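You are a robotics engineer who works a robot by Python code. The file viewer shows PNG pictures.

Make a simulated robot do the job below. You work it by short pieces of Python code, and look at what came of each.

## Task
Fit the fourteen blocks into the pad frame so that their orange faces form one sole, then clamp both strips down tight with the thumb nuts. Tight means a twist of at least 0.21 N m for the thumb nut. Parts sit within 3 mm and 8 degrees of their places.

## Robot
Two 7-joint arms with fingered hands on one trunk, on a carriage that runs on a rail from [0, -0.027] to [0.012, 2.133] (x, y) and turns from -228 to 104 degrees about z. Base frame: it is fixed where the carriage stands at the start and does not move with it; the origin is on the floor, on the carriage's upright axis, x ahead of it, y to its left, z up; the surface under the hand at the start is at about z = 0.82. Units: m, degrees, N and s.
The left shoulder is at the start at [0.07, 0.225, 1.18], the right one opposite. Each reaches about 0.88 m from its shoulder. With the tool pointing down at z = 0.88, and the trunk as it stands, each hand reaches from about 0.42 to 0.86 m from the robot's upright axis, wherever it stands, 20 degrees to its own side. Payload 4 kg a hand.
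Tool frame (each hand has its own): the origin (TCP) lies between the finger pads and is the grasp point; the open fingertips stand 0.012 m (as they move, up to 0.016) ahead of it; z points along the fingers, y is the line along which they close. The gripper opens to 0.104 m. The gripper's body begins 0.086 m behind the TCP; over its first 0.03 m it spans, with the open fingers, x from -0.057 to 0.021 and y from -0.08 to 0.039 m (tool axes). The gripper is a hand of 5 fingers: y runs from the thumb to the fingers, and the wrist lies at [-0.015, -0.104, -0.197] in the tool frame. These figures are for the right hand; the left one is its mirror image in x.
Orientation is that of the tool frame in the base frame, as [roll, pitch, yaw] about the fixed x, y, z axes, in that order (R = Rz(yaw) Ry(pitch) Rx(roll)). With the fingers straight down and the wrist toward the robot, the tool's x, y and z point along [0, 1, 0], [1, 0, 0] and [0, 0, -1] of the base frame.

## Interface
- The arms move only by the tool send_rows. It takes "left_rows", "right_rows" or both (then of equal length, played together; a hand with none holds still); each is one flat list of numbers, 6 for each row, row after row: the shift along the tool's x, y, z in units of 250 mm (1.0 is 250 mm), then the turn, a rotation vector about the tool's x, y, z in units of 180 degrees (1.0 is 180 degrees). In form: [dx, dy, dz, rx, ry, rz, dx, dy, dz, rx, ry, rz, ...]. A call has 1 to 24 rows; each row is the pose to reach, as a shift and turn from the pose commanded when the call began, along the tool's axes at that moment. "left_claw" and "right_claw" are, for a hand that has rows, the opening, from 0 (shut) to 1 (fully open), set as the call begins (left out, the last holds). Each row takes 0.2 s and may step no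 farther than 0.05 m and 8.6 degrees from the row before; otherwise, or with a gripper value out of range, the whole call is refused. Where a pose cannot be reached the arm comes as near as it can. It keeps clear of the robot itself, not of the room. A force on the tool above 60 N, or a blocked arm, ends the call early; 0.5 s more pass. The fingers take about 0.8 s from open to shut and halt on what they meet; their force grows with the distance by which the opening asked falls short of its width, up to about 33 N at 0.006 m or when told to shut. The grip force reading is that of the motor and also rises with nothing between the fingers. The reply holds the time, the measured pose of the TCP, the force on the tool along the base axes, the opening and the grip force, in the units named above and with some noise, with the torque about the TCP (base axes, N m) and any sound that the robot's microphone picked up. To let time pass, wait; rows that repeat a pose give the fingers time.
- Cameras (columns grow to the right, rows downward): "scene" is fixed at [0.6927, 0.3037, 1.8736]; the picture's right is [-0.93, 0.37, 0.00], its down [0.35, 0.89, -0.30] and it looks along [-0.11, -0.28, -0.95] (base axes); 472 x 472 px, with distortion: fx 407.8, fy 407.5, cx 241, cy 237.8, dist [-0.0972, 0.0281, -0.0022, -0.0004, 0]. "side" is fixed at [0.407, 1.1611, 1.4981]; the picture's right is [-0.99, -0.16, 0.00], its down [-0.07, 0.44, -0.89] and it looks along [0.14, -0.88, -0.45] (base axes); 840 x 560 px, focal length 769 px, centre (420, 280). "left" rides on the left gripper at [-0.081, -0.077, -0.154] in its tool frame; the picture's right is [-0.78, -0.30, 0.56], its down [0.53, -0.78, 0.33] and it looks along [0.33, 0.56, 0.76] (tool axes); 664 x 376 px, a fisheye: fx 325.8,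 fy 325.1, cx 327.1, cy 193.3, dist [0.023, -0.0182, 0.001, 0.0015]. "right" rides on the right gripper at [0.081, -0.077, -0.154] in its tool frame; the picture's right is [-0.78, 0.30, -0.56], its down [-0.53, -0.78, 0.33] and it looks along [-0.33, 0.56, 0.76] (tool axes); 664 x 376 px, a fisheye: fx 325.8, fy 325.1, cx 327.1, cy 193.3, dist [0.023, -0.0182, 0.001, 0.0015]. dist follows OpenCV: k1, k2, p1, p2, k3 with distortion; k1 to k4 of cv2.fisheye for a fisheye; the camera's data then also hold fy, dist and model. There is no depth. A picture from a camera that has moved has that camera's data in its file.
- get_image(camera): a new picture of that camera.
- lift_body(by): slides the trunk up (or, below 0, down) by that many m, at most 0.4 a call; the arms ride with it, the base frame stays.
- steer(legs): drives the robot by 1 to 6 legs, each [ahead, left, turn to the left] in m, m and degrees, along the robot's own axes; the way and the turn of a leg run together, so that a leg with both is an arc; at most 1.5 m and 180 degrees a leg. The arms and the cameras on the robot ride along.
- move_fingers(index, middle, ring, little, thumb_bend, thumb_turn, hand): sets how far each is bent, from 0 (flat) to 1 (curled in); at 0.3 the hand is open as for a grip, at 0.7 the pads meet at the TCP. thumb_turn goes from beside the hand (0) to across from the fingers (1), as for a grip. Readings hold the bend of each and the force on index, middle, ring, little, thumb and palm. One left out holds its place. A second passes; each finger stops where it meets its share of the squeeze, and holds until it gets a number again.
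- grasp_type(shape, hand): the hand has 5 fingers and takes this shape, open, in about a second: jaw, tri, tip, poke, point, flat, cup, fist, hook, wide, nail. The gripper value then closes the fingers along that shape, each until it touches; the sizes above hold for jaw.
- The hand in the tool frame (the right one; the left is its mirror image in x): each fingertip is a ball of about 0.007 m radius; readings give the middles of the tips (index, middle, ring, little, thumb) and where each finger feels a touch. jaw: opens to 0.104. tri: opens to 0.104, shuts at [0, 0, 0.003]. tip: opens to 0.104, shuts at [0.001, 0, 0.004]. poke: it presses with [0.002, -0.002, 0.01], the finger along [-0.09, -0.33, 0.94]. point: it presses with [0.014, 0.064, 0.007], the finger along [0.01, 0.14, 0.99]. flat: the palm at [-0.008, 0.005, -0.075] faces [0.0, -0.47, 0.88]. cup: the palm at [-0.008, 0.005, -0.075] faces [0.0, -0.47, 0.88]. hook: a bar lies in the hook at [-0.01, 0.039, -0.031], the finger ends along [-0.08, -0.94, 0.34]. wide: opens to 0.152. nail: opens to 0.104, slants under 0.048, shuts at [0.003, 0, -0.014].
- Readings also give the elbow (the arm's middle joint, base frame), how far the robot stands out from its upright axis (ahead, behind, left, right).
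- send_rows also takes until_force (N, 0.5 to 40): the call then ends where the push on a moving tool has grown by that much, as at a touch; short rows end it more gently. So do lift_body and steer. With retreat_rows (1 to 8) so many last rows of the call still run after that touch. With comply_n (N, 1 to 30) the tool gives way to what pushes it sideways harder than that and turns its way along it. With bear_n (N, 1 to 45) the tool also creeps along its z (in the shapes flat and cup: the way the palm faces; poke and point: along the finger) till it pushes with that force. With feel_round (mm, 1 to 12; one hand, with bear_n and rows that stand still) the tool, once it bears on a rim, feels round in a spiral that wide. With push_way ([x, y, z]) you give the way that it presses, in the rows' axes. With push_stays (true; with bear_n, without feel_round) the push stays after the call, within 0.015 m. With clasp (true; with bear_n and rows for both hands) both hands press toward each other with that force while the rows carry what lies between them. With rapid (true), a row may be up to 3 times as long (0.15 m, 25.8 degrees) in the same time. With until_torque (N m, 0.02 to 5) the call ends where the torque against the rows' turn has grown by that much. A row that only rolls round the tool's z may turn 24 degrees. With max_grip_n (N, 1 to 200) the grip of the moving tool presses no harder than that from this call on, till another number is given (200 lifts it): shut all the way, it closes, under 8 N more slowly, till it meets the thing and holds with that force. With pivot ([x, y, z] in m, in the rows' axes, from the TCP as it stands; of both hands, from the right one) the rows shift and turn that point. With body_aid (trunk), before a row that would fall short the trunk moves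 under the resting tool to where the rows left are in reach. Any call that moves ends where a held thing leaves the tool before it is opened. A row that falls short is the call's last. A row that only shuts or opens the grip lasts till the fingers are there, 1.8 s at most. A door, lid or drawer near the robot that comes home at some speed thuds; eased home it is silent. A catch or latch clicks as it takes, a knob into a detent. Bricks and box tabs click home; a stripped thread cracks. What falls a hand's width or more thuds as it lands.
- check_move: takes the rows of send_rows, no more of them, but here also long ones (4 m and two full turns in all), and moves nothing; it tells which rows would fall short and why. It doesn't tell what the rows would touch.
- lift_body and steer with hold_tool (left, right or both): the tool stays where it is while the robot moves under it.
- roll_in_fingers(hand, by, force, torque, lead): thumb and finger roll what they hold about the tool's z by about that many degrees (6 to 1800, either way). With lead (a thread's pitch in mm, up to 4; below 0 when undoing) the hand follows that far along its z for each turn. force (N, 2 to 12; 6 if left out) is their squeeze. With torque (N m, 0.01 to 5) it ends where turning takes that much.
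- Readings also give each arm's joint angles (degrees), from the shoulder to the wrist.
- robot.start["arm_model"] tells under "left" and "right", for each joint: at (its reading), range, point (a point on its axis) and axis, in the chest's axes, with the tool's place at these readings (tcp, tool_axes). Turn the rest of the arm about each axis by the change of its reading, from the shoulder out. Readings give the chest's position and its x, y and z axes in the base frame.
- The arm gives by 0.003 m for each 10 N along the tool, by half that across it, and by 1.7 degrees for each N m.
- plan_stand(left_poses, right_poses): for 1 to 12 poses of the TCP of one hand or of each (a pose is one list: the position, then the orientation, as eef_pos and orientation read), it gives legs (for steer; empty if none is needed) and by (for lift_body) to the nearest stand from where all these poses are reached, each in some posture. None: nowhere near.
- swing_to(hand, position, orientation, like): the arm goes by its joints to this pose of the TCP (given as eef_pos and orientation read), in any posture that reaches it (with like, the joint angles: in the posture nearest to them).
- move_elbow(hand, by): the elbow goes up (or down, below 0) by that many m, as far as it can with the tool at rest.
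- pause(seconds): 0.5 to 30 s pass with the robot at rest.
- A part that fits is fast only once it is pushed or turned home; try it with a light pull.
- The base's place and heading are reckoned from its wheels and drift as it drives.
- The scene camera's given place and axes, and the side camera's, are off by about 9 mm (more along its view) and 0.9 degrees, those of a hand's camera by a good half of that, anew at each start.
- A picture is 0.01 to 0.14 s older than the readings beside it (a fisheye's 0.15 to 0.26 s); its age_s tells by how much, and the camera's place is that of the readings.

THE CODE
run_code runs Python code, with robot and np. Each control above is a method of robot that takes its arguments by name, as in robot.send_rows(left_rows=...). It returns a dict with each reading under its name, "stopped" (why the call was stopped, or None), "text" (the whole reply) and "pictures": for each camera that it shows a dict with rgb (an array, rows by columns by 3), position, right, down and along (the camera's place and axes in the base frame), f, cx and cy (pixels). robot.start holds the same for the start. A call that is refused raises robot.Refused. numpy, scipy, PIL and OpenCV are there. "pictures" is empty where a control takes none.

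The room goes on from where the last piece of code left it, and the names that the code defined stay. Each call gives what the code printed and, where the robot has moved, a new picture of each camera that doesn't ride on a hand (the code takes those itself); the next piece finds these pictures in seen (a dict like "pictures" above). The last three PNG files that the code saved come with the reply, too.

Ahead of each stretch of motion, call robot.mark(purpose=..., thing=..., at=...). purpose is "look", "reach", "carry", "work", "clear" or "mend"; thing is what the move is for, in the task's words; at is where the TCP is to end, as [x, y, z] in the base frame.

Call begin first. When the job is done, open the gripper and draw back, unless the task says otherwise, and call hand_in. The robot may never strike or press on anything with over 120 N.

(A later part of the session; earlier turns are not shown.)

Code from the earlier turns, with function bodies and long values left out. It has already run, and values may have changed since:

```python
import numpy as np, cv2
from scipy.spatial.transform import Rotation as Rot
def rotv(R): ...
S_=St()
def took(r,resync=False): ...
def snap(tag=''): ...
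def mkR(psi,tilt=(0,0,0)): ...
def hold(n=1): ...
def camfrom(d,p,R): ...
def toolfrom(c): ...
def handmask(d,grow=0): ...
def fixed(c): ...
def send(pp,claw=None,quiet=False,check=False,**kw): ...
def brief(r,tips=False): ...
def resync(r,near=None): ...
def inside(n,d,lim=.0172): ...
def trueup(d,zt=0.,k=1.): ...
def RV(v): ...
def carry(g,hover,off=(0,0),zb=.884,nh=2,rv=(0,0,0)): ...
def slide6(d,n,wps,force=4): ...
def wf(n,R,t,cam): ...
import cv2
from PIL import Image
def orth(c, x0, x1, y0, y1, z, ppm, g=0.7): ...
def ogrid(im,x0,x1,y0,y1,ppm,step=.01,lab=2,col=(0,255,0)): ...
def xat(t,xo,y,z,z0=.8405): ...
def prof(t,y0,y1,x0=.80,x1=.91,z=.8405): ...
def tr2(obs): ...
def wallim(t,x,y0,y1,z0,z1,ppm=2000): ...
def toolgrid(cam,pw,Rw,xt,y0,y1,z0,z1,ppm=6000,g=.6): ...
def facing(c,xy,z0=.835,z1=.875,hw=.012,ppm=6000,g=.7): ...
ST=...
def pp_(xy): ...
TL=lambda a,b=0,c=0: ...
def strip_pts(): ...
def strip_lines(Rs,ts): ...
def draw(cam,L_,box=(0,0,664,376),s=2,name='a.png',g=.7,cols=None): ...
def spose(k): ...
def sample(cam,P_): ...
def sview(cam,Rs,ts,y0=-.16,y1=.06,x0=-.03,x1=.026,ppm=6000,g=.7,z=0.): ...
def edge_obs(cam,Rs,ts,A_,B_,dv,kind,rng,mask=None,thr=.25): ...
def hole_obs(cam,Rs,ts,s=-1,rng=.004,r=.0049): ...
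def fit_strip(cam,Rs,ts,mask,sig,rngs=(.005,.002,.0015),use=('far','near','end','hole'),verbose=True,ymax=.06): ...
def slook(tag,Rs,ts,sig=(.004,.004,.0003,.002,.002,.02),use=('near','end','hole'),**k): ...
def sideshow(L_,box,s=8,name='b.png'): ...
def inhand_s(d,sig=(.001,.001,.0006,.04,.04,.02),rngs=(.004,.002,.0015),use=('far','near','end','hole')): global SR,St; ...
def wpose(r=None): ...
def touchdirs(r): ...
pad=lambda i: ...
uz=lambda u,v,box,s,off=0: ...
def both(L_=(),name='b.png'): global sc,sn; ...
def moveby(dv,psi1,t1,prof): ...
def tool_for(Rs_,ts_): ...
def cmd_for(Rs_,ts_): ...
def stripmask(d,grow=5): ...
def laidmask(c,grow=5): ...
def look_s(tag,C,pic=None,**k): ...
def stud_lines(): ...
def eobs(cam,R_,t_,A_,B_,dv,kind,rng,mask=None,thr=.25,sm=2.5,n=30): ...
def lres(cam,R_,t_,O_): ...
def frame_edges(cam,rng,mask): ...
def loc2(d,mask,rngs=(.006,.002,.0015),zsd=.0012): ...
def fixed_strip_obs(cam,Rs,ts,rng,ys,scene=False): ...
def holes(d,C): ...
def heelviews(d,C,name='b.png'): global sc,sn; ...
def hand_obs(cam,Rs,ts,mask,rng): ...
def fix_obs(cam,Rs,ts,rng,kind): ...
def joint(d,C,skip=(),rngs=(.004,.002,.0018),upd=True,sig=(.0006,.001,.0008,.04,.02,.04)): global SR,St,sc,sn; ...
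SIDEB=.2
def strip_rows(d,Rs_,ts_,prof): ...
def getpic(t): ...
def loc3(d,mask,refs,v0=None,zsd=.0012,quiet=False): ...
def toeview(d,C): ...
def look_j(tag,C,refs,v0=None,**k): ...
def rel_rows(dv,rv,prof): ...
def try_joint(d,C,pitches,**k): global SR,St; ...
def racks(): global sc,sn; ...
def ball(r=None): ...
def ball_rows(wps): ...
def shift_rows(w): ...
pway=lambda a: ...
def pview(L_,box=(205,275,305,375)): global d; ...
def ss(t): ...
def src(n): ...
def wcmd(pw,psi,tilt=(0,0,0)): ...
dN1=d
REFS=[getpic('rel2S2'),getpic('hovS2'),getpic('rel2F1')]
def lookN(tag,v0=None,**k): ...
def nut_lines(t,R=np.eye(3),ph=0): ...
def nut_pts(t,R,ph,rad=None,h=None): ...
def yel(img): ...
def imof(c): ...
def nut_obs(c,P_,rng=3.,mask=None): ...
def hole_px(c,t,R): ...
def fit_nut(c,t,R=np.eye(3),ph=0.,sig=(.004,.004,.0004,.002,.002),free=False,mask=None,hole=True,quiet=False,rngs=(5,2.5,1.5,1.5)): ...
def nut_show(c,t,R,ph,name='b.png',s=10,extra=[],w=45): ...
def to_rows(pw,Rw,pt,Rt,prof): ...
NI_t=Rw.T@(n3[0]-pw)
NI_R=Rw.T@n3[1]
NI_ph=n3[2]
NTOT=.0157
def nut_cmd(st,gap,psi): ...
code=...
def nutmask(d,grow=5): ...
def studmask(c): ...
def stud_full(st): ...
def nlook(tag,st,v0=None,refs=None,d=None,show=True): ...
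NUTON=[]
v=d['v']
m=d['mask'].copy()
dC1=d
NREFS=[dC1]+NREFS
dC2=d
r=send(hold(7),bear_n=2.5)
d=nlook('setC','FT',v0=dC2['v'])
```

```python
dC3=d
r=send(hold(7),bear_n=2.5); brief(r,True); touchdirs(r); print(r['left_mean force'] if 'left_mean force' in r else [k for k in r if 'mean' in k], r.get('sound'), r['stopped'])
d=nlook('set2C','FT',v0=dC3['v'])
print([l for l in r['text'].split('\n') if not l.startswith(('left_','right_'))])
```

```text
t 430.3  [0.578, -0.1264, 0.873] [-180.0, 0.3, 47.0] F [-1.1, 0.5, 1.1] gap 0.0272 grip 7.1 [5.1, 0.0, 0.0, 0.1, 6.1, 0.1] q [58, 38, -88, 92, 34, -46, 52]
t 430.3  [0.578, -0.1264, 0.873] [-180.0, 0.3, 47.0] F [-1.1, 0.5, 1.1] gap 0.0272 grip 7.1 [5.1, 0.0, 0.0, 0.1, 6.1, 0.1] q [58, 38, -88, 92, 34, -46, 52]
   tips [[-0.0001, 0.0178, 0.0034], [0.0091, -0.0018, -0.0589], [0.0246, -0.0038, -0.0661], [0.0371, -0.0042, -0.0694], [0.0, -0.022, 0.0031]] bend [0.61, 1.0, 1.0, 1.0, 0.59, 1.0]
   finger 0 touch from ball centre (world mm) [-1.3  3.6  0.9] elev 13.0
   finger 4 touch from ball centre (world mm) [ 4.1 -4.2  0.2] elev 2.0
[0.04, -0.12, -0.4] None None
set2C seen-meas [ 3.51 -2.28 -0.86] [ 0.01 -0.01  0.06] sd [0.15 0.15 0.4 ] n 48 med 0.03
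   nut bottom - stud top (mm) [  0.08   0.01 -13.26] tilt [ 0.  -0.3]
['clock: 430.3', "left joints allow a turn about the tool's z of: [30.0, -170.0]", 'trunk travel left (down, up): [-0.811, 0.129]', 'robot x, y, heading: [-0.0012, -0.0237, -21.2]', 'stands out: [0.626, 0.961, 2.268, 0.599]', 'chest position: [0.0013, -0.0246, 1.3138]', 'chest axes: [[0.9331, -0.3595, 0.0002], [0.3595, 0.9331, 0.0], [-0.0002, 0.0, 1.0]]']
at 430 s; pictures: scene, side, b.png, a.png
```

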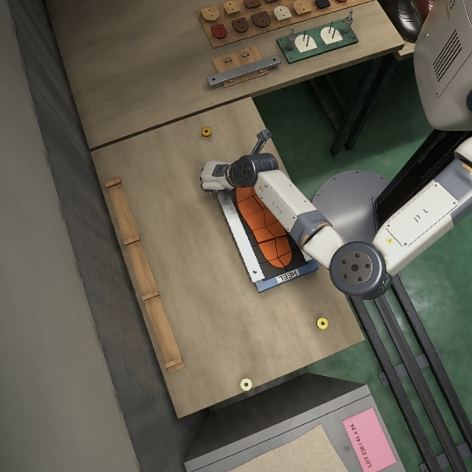

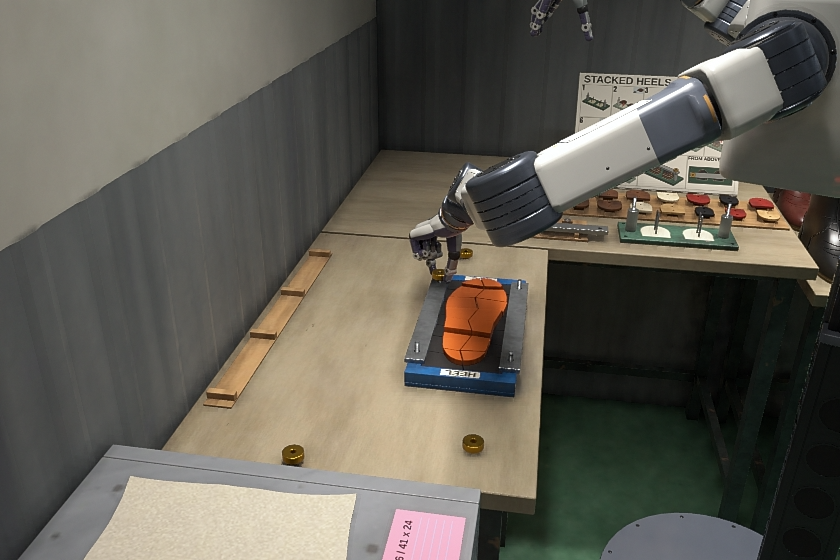

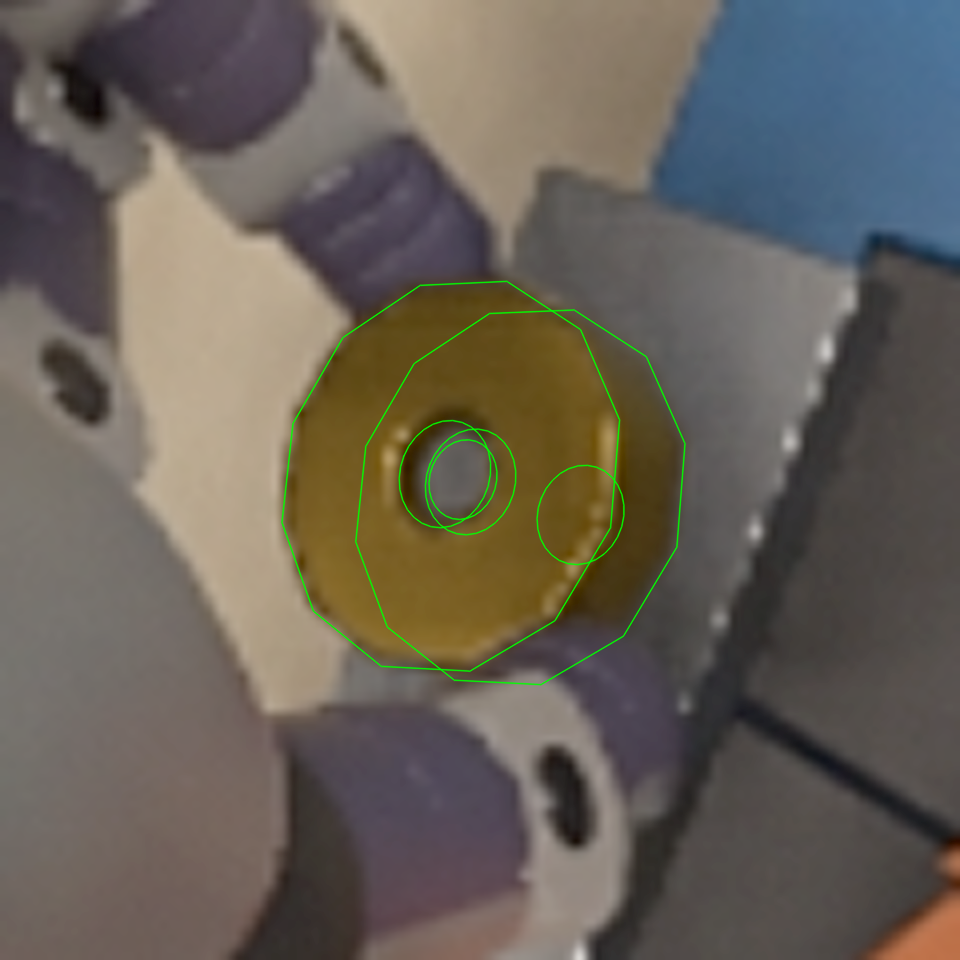

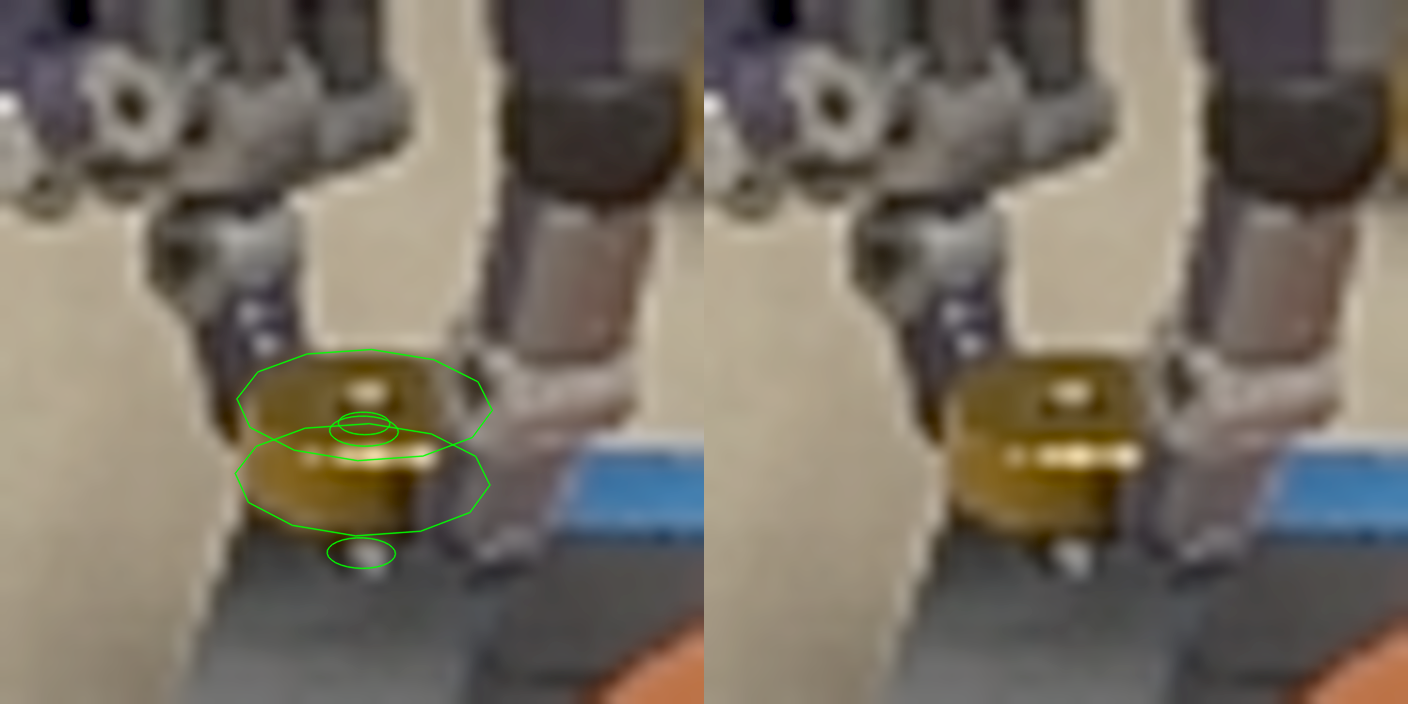

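```python
dC4=d
robot.mark(purpose='work',thing='thumb nut',at=[.578,-.1264,.872])
r=took(robot.roll_in_fingers(hand='left',by=360,lead=1.25,torque=.26,force=6)); resync(r); brief(r,True)
def rtext(r): print([l for l in r['text'].split('\n') if not l.startswith(('left_','right_','trunk','robot x','stands','chest'))],'| stopped:',r['stopped'],'| M',r['left_moment'])
rtext(r)
def nut_on(tag,st,v0,z0,show=True):
    d=snap(tag); c0=camfrom(d,*wpose()); m=handmask(d,2)&nutmask(d,8)&laidmask(c0,4)&studmask(c0); loc3(d,m,NREFS,v0)
    n=fit_nut(d['loc'],np.r_[ST[st],z0],sig=(.00015,.00015,.003,.004,.004),mask=handmask(d,1),hole=False); d['nut']=n
    pw,Rw=toolfrom(d['loc']); print('   nut top above strip %.2f mm; in tool'%((n[0][2]-.8503)*1000),(Rw.T@(n[0]-pw)*1000).round(1))
    if show:
        nut_show(d['loc'],*n,w=60,s=8,extra=stud_full(st))
        sc=fixed('side'); sc.cx+=SIDEB; u,v=sc.proj(np.r_[ST[st],.862][None])[0].round().astype(int); P_=nut_pts(*n)
        a=draw(sc,[np.vstack([P_[:12],P_[:1]]),np.vstack([P_[12:],P_[12:13]])]+stud_full(st),(u-22,v-26,u+22,v+18),16,None); b=draw(sc,[],(u-22,v-26,u+22,v+18),16,None)
        Image.fromarray(np.hstack([a,b])).save('a.png')
    return d
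n0=fit_nut(dC4['loc'],np.r_[ST['FT'],.87],sig=(.00015,.00015,.003,.004,.004),mask=handmask(dC4,1),hole=False)
d=nut_on('roll1C','FT',dC4['v'],.869)
```

```text
t 452.7  [0.5786, -0.1263, 0.8703] [-180.0, 0.3, 47.0] F [0.8, -0.6, 0.8] gap 0.0352 grip 0.2 [0.0, 0.1, 0.0, 0.0, 0.0, 0.0] q [58, 38, -88, 92, 34, -46, 52]
   tips [[-0.0012, 0.0245, 0.0039], [0.0074, -0.0017, -0.052], [0.0252, -0.0051, -0.0585], [0.0373, -0.0068, -0.0644], [0.001, -0.0262, 0.003]] bend [0.57, 0.96, 0.97, 0.98, 0.56, 1.0]
    fingers rolled: 358.0 | strokes: 11
['clock: 452.7', 'fingers rolled: 358.0', 'strokes: 11'] | stopped: None | M [0.04, -0.01, 0.0]
   nut [ 0.5809 -0.1228  0.87  ] moved [0.02 0.08 0.01] tilt [0. 0.] corner at 5.3 r,h 14.51 9.63 sd [0.15 0.12 0.27] [0.2 0.2] 2.6 n 26 hole [ 0.7 -1.2] 3.41
roll1C seen-meas [ 2.7  -1.94 -0.71] [-0.    0.    0.08] sd [0.15 0.15 0.4 ] n 48 med 0.04
   nut [ 0.5809 -0.123   0.8684] moved [ 0.04 -0.06 -0.6 ] tilt [0. 0.] corner at 24.3 r,h 14.52 9.58 sd [0.15 0.1  0.26] [0.2 0.2] 2.3 n 37 hole [-0.04 -0.47] 3.43
   nut top above strip 18.10 mm; in tool [ 0.5 -1.5 -3.8]
at 453 s; pictures: scene, side, b.png, a.png
```

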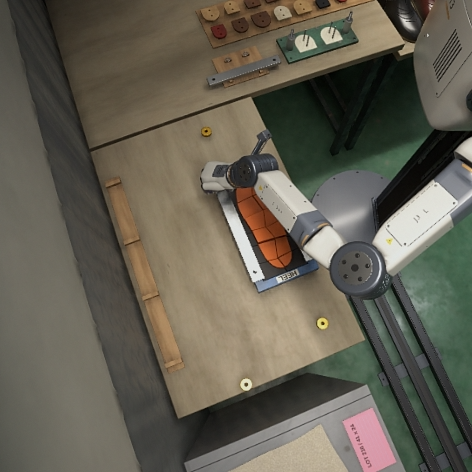

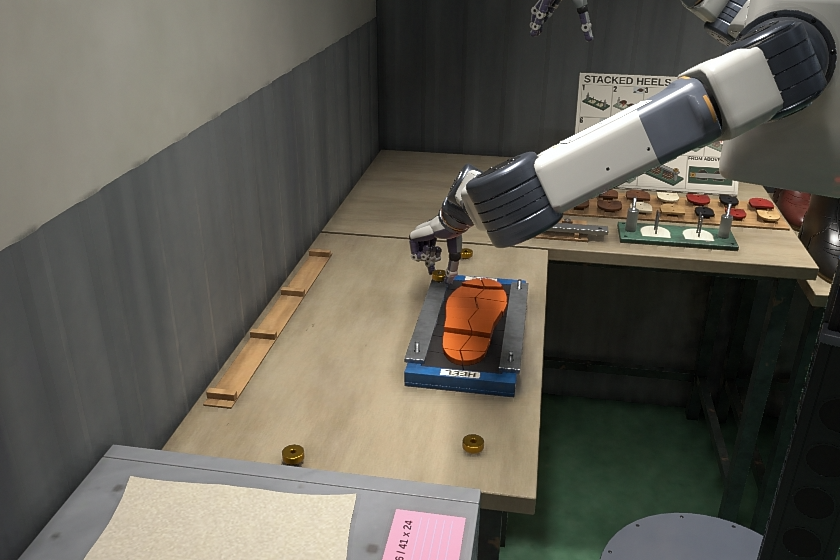

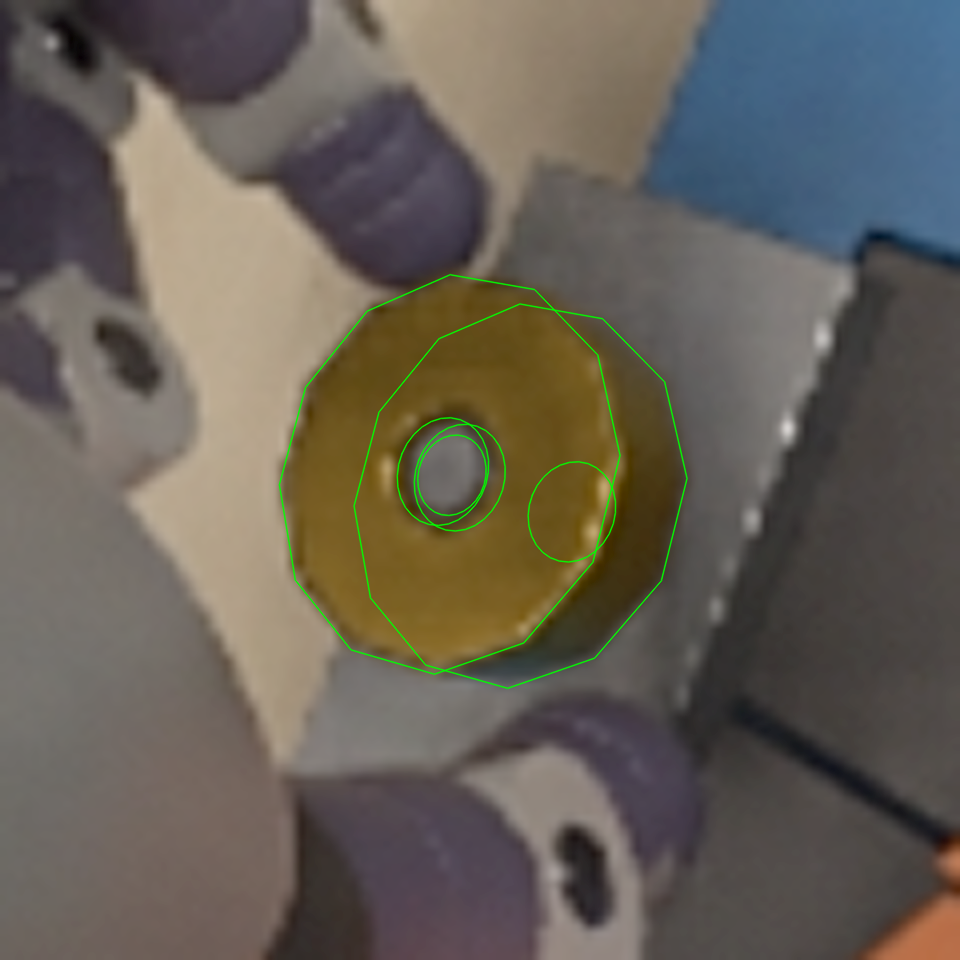

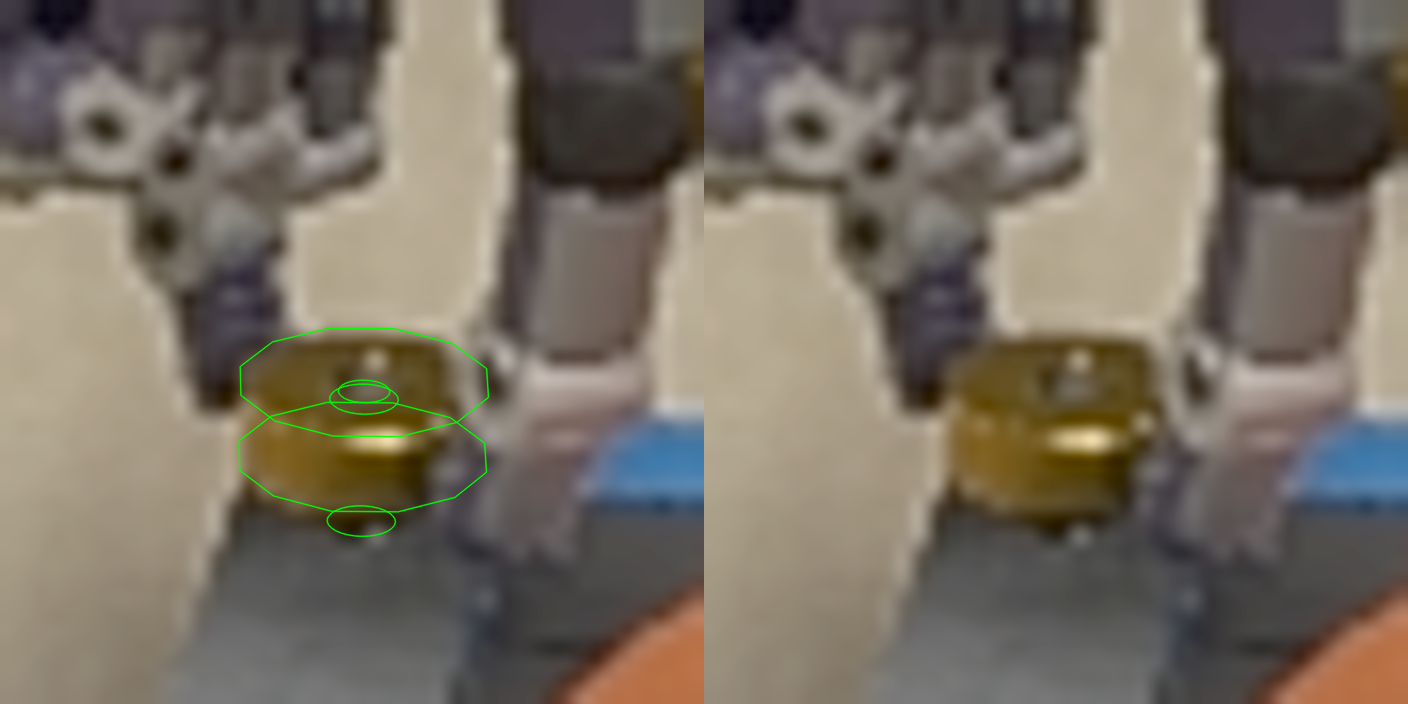

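```python
dC5=d
r=took(robot.roll_in_fingers(hand='left',by=1080,lead=.7,torque=.28,force=6)); resync(r); brief(r,True); rtext(r)
d=nut_on('roll2C','FT',dC5['v'],.8665)
```

```text
t 573.1 STOP the twist at the wrist rose to the torque asked for [0.5703, -0.1279, 0.8704] [179.8, 1.2, 92.8] F [-0.5, 0.0, 1.2] gap 0.0991 grip 0.0 [0.0, 0.1, 0.0, 0.0, 0.6, 0.0] q [26, 14, -43, 92, -6, -85, 66]
   tips [[-0.0005, 0.0595, 0.0021], [0.008, -0.0033, -0.0462], [0.0256, -0.0071, -0.0557], [0.0363, -0.0092, -0.0621], [-0.0004, -0.0594, 0.0016]] bend [0.3, 0.93, 0.95, 0.96, 0.34, 0.97]
    fingers rolled: 1025.0 | strokes: 27 | stopped: the twist at the wrist rose to the torque asked for
['clock: 573.1', 'fingers rolled: 1025.0', 'strokes: 27', 'stopped: the twist at the wrist rose to the torque asked for'] | stopped: the twist at the wrist rose to the torque asked for | M [-0.01, 0.03, 0.01]
roll2C seen-meas [ 1.86 -0.62 -0.01] [-0.   -0.01  0.05] sd [0.94 0.46 1.17] n 6 med 0.04
   nut [ 0.5806 -0.1226  0.8633] moved [-0.34  0.33 -3.25] tilt [0.  0.1] corner at 4.9 r,h 14.61 9.6 sd [0.11 0.12 0.25] [0.2 0.2] 1.9 n 55 hole [-0.03  0.88] 3.72
   nut top above strip 12.95 mm; in tool [1.7 8.1 2.1]
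at 573 s; pictures: scene, side, b.png, a.png
```

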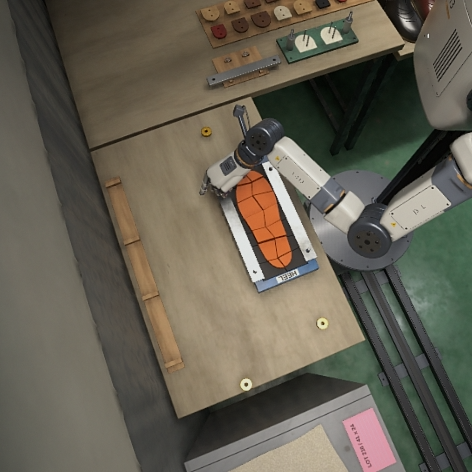

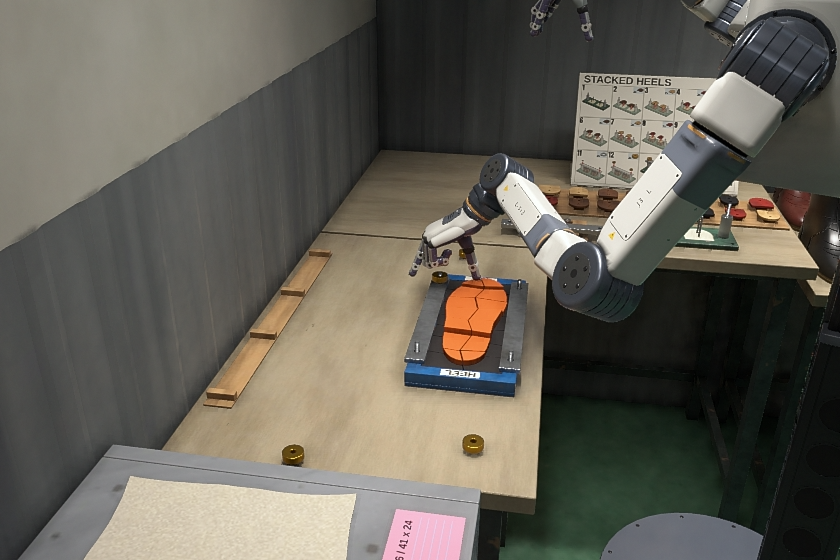

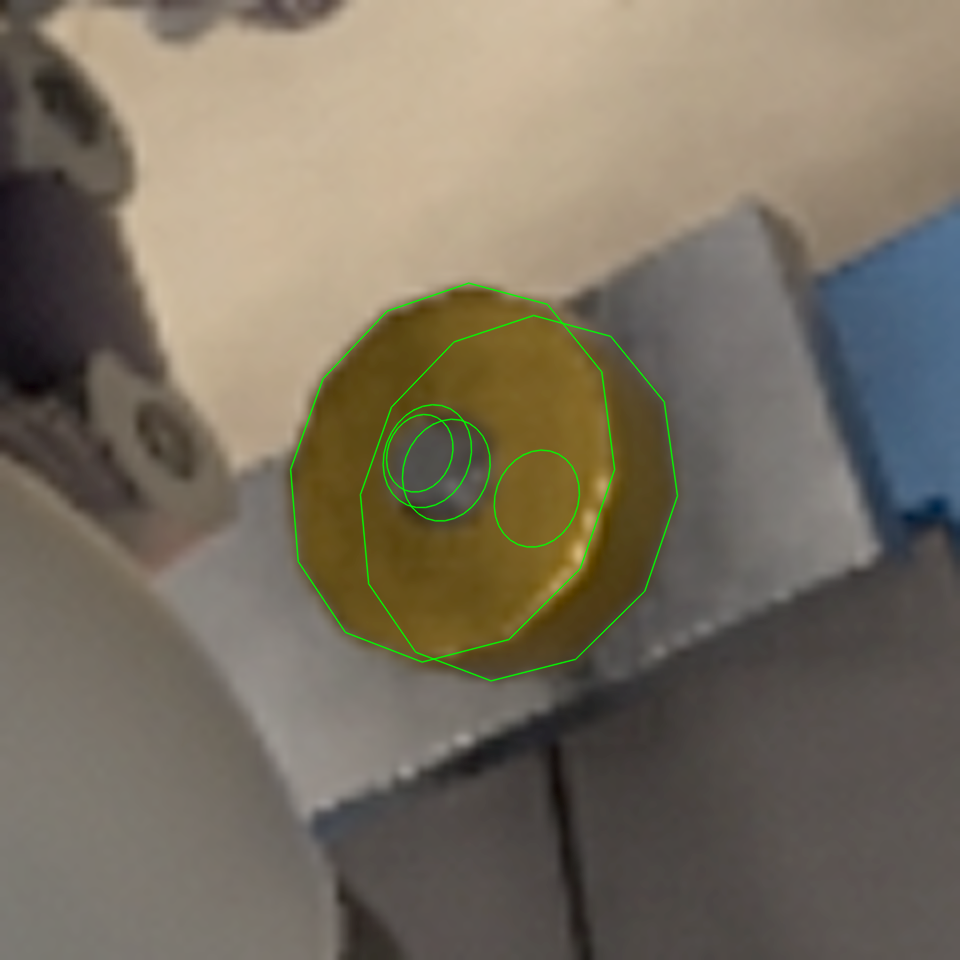

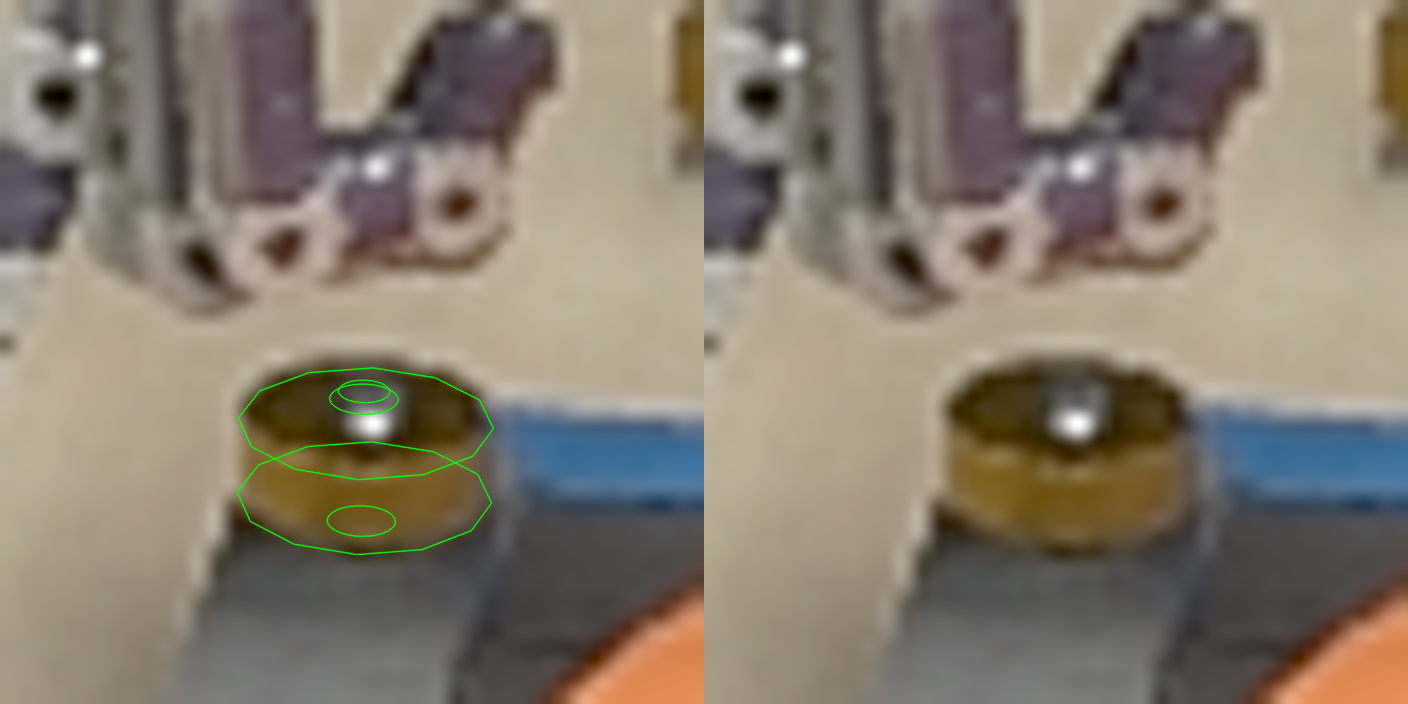

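```python
print(r['text'][:900])
c=camfrom(d,*wpose())
_=draw(c,[],(0,0,664,376),2,'a.png')
sn=fixed('scene'); sc=fixed('side')
Image.fromarray(ogrid(orth(sn,.39,.63,-.19,.19,.857,3500),.39,.63,-.19,.19,3500)).save('b.png')
_=draw(sc,[],(390,240,550,400),7,'c.png')
```

```text
clock: 573.1
left_eef_pos: [0.5703, -0.1279, 0.8704]
left_orientation: [179.8, 1.2, 92.8]
left_contact_force: [-0.5, 0.0, 1.2]
left_mean force: [1.67, -1.17, 0.1]
left_moment: [-0.01, 0.03, 0.01]
left_finger_gap: 0.0991
left_grasp_force: 0.0
left_shape: tip
left_bend: [0.3, 0.93, 0.95, 0.96, 0.34, 0.97]
left_finger forces: [0.0, 0.1, 0.0, 0.0, 0.6, 0.0]
left_fingertips: [[-0.0005, 0.0595, 0.0021], [0.008, -0.0033, -0.0462], [0.0256, -0.0071, -0.0557], [0.0363, -0.0092, -0.0621], [-0.0004, -0.0594, 0.0016]]
left_touch: [-, -, -, -, [0.0, -0.0599, 0.0086]]
left_joint angles: [25.8, 14.1, -43.2, 92.0, -5.8, -85.0, 65.5]
left_elbow: [0.3142, 0.1659, 1.0214]
right_eef_pos: [0.3884, -0.5138, 1.2488]
right_orientation: [180.0, -0.1, 68.9]
right_contact_force: [0.2, 0.2, -0.7]
right_mean force: [0.21, 0.0, -0.04]
right_moment: [0.03, 0.0, 0.0]
right_finger_gap: 0.1036
right_grasp_force: 0.1
righ
at 573 s; pictures: a.png, b.png, c.png
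```

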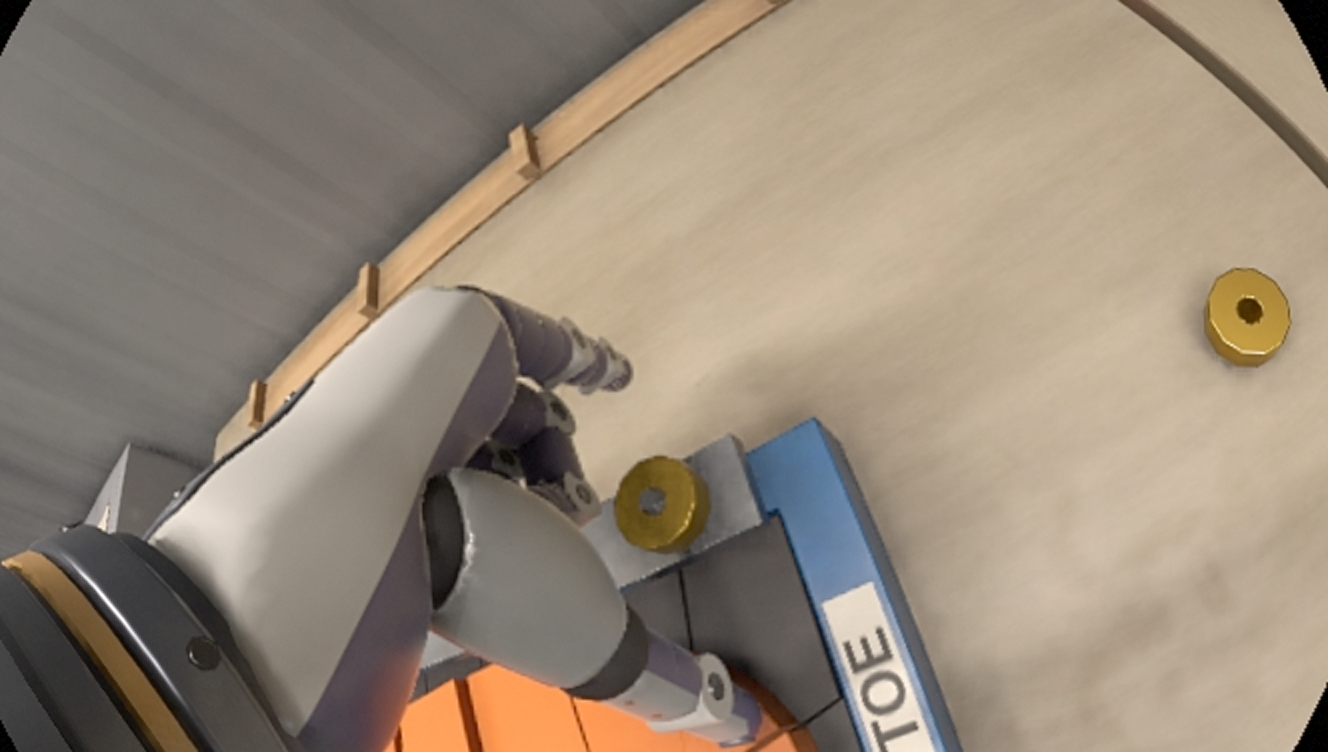

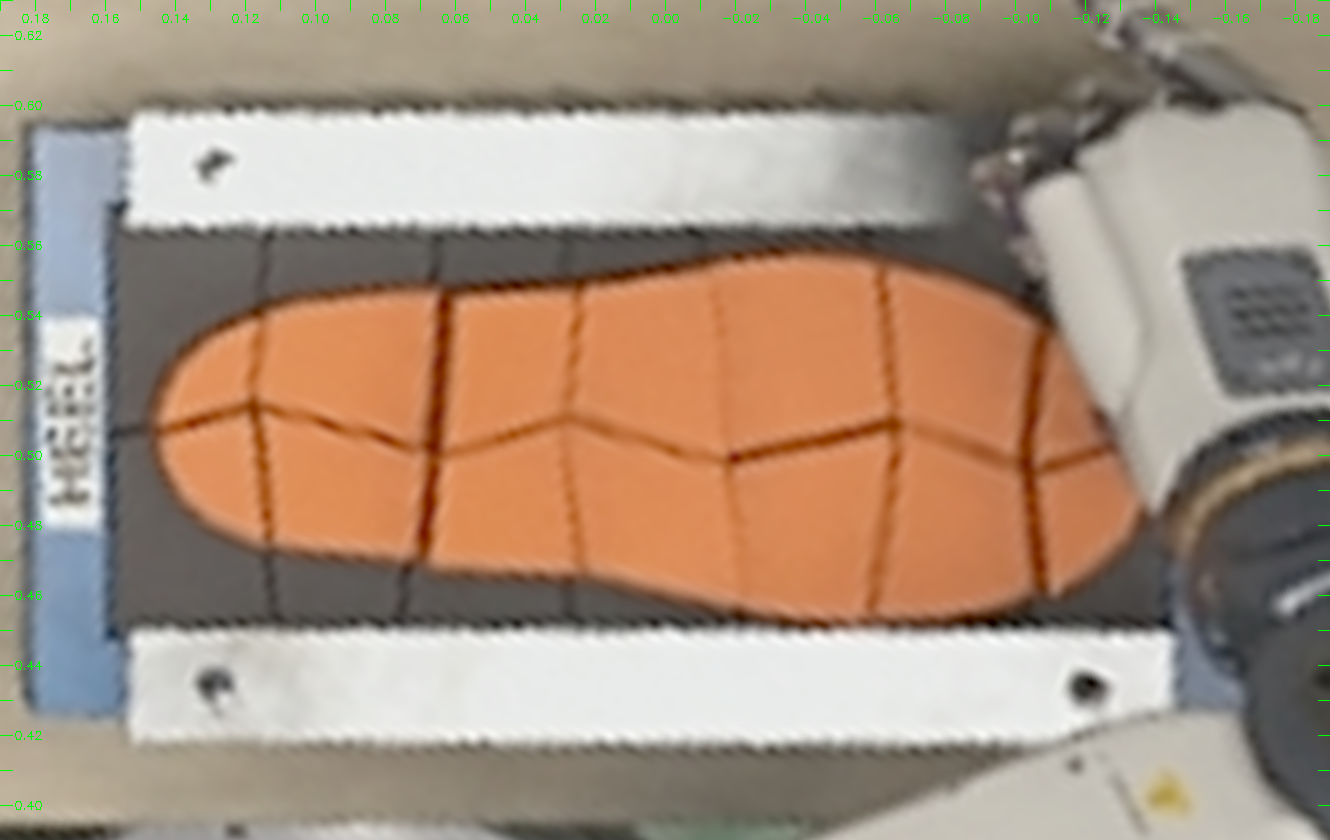

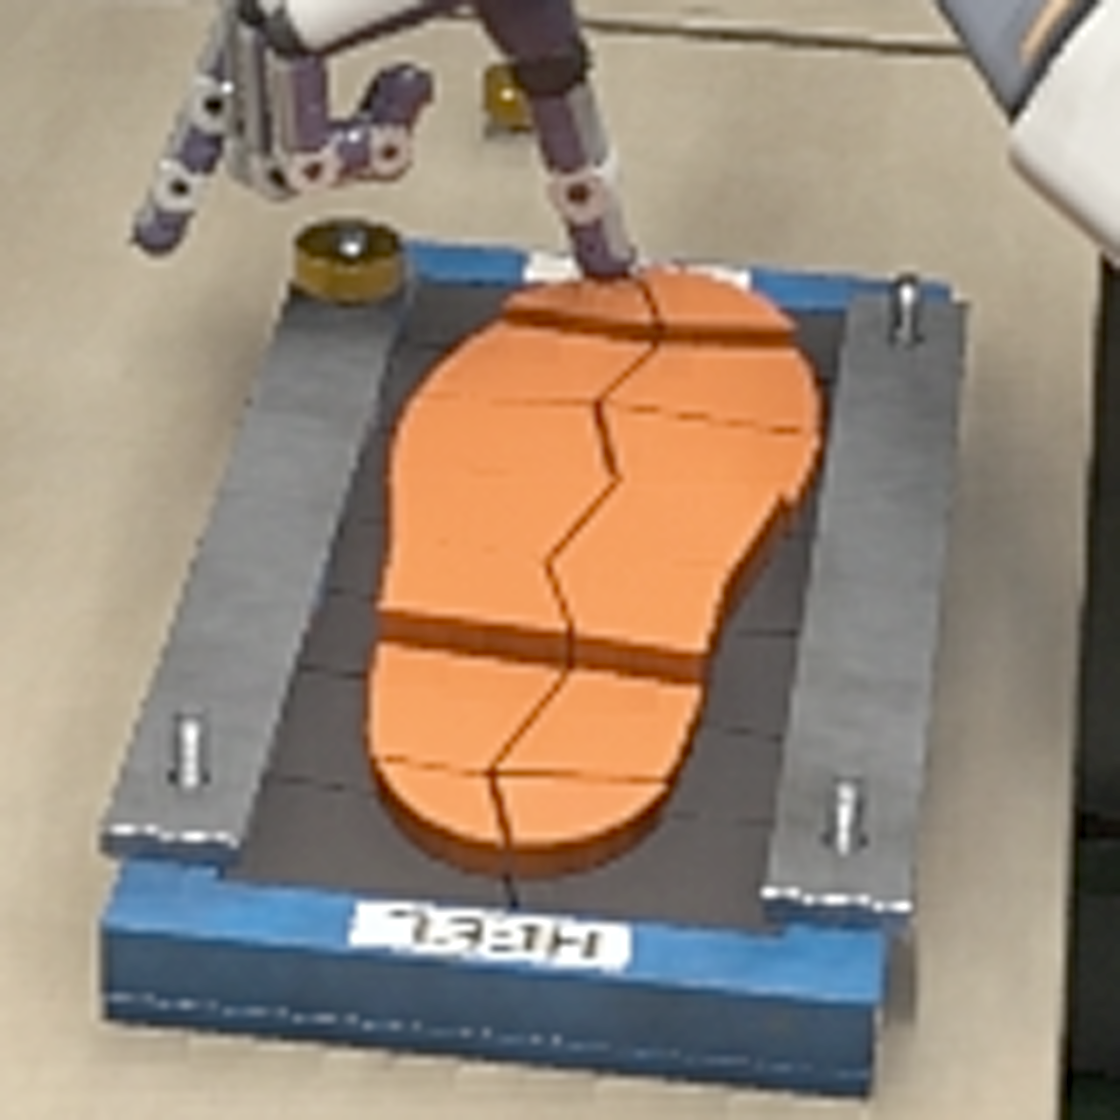

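```python
dC6=d
for v0 in ([0,0,0,0,0,0],[.002,-.002,0,0,0,0],[.003,0,0,0,0,0]):
    m=handmask(d,1)&laidmask(camfrom(d,*wpose()),2); loc3(d,m,NREFS[::-1]+[getpic('rel2F1')],v0)
pw,Rw=wpose(); c=camfrom(d,pw,Rw)
for z in (.8645,.8655):
    n=fit_nut(c,np.r_[ST['FT']-[.002,0],z],sig=(.004,.004,.0001,.002,.002),mask=handmask(d,1),hole=False); print((Rw.T@(n[0]-pw)*1000).round(1))
# nut height from the side camera: fit all four nuts
def side_nut(xy,z0):
    sc=fixed('side'); sc.cx+=SIDEB
    return fit_nut(sc,np.r_[xy,z0],sig=(.002,.0002,.003,.002,.002),hole=False,rngs=(2,1.5,1,1))
for xy,z in ((ST['FT'],.8645),((.5520,-.3140),.83),((.4708,.312),.83),((.706,.3767),.83)): side_nut(np.array(xy),z)
```

```text
roll2C seen-meas [ 2.65 -0.39 -0.02] [-0.   -0.01  0.1 ] sd [1.06 0.45 1.17] n 6 med 0.07
roll2C seen-meas [ 2.75 -0.39 -0.01] [-0.   -0.01  0.1 ] sd [1.03 0.44 1.17] n 6 med 0.07
roll2C seen-meas [ 2.69 -0.39 -0.02] [-0.   -0.01  0.1 ] sd [1.05 0.44 1.17] n 6 med 0.07
   nut [ 0.5782 -0.1222  0.8645] moved [-0.66  0.7  -0.01] tilt [-0.  0.] corner at 5.1 r,h 14.52 9.61 sd [0.1  0.11 0.1 ] [0.1 0.1] 1.9 n 55 hole [0.02 0.88] 3.75
[1.5 7.6 1.4]
   nut [ 0.5778 -0.1227  0.8655] moved [-1.14  0.17 -0.01] tilt [-0.  0.] corner at 5.1 r,h 14.44 9.59 sd [0.1 0.1 0.1] [0.1 0.1] 1.8 n 55 hole [0.03 0.9 ] 3.73
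[0.9 7.1 0.4]
   nut [ 0.58   -0.1229  0.8644] moved [-0.86 -0.   -0.11] tilt [ 0. -0.] corner at 27.1 r,h 14.76 9.63 sd [0.45 0.2  0.44] [0.1 0.1] 7.5 n 21 hole [0.07 0.1 ] 4.85
   nut [ 0.5508 -0.314   0.831 ] moved [-1.22 -0.    1.  ] tilt [0. 0.] corner at 6.8 r,h 14.88 9.67 sd [0.54 0.2  0.69] [0.1 0.1] 22.0 n 12 hole [-1.15  0.45] 5.3
   nut [0.471  0.312  0.8308] moved [ 0.18 -0.01  0.79] tilt [0. 0.] corner at 21.6 r,h 14.65 9.59 sd [0.2  0.2  0.32] [0.1 0.1] 5.5 n 28 hole [-0.01  0.75] 4.07
   nut [0.7064 0.3767 0.8303] moved [ 0.39 -0.    0.25] tilt [-0.  0.] corner at 10.5 r,h 14.72 9.7 sd [0.26 0.2  0.36] [0.1 0.1] 5.3 n 28 hole [-0.39  0.05] 3.4
at 573 s; pictures: none, as the robot has not moved
```

```python
n=fit_nut(c,np.r_[ST['FT']-[.002,0],.8644],sig=(.004,.004,.0001,.002,.002),mask=handmask(d,1),hole=False,quiet=True)
GN2=np.array([0,-.0018,-.0014])
Rt=mkR(-10); pt=n[0]-Rt@GN2; dv=(pt-pw)*1000; rv=np.degrees(rotv(Rt@Rw.T)); print(dv,rv)
robot.mark(purpose='reach',thing='thumb nut',at=[.58,-.126,.8675])
prof=[(.05,2.5),(.25,3.5),(.55,3),(.85,1.5),(1,dv[2]*.4),(1,dv[2]*.85),(1,dv[2]),(1,dv[2]),(1,dv[2])]
pp=([(S_.p+np.array([dv[0]*a,dv[1]*a,z])/1000,Rot.from_rotvec(np.radians(rv)*a).as_matrix()@S_.R) for a,z in prof],[S_.psi+rv[2]*a for a,z in prof])
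r=send(pp,claw=42/104); brief(r,True); rtext(r)
d=snap('chkC'); pw,Rw=wpose(); c=camfrom(d,pw,Rw)
n=fit_nut(c,np.r_[ST['FT']-[.002,-.001],.8644],sig=(.004,.004,.0001,.002,.002),mask=handmask(d,1),hole=False); print((Rw.T@(n[0]-pw)*1000).round(1))
_=nut_show(c,*n,w=60,s=8); _=sideshow([],(405,235,475,300),14,'a.png')
```

```text
[ 9.358   1.5304 -2.8887] [  1.2127   0.1243 -12.7841]
t 575.0  [0.5803, -0.1267, 0.8681] [180.0, 0.2, 80.2] F [-0.1, 0.6, -0.6] gap 0.0406 grip 0.0 [0.0, 0.0, 0.0, 0.0, 0.1, 0.0] q [27, 18, -44, 92, 2, -77, 55]
t 575.0  [0.5803, -0.1267, 0.8681] [180.0, 0.2, 80.2] F [-0.1, 0.6, -0.6] gap 0.0406 grip 0.0 [0.0, 0.0, 0.0, 0.0, 0.1, 0.0] q [27, 18, -44, 92, 2, -77, 55]
   tips [[0.0002, 0.0281, 0.0034], [0.008, -0.0033, -0.0462], [0.0256, -0.0071, -0.0557], [0.0363, -0.0092, -0.0621], [0.0, -0.0292, 0.0026]] bend [0.53, 0.93, 0.95, 0.96, 0.55, 1.0]
['clock: 575.0', "left joints allow a turn about the tool's z of: [160.0, -130.0]"] | stopped: None | M [-0.01, -0.02, 0.02]
   nut [ 0.5792 -0.1211  0.8644] moved [ 0.29  0.77 -0.01] tilt [-0.  0.] corner at 8.2 r,h 14.71 9.64 sd [0.11 0.09 0.1 ] [0.1 0.1] 1.8 n 49 hole [ 1.27 -1.09] 3.82
[ 1.4 -1.8 -0.8]
at 575 s; pictures: scene, side, b.png, a.png
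```

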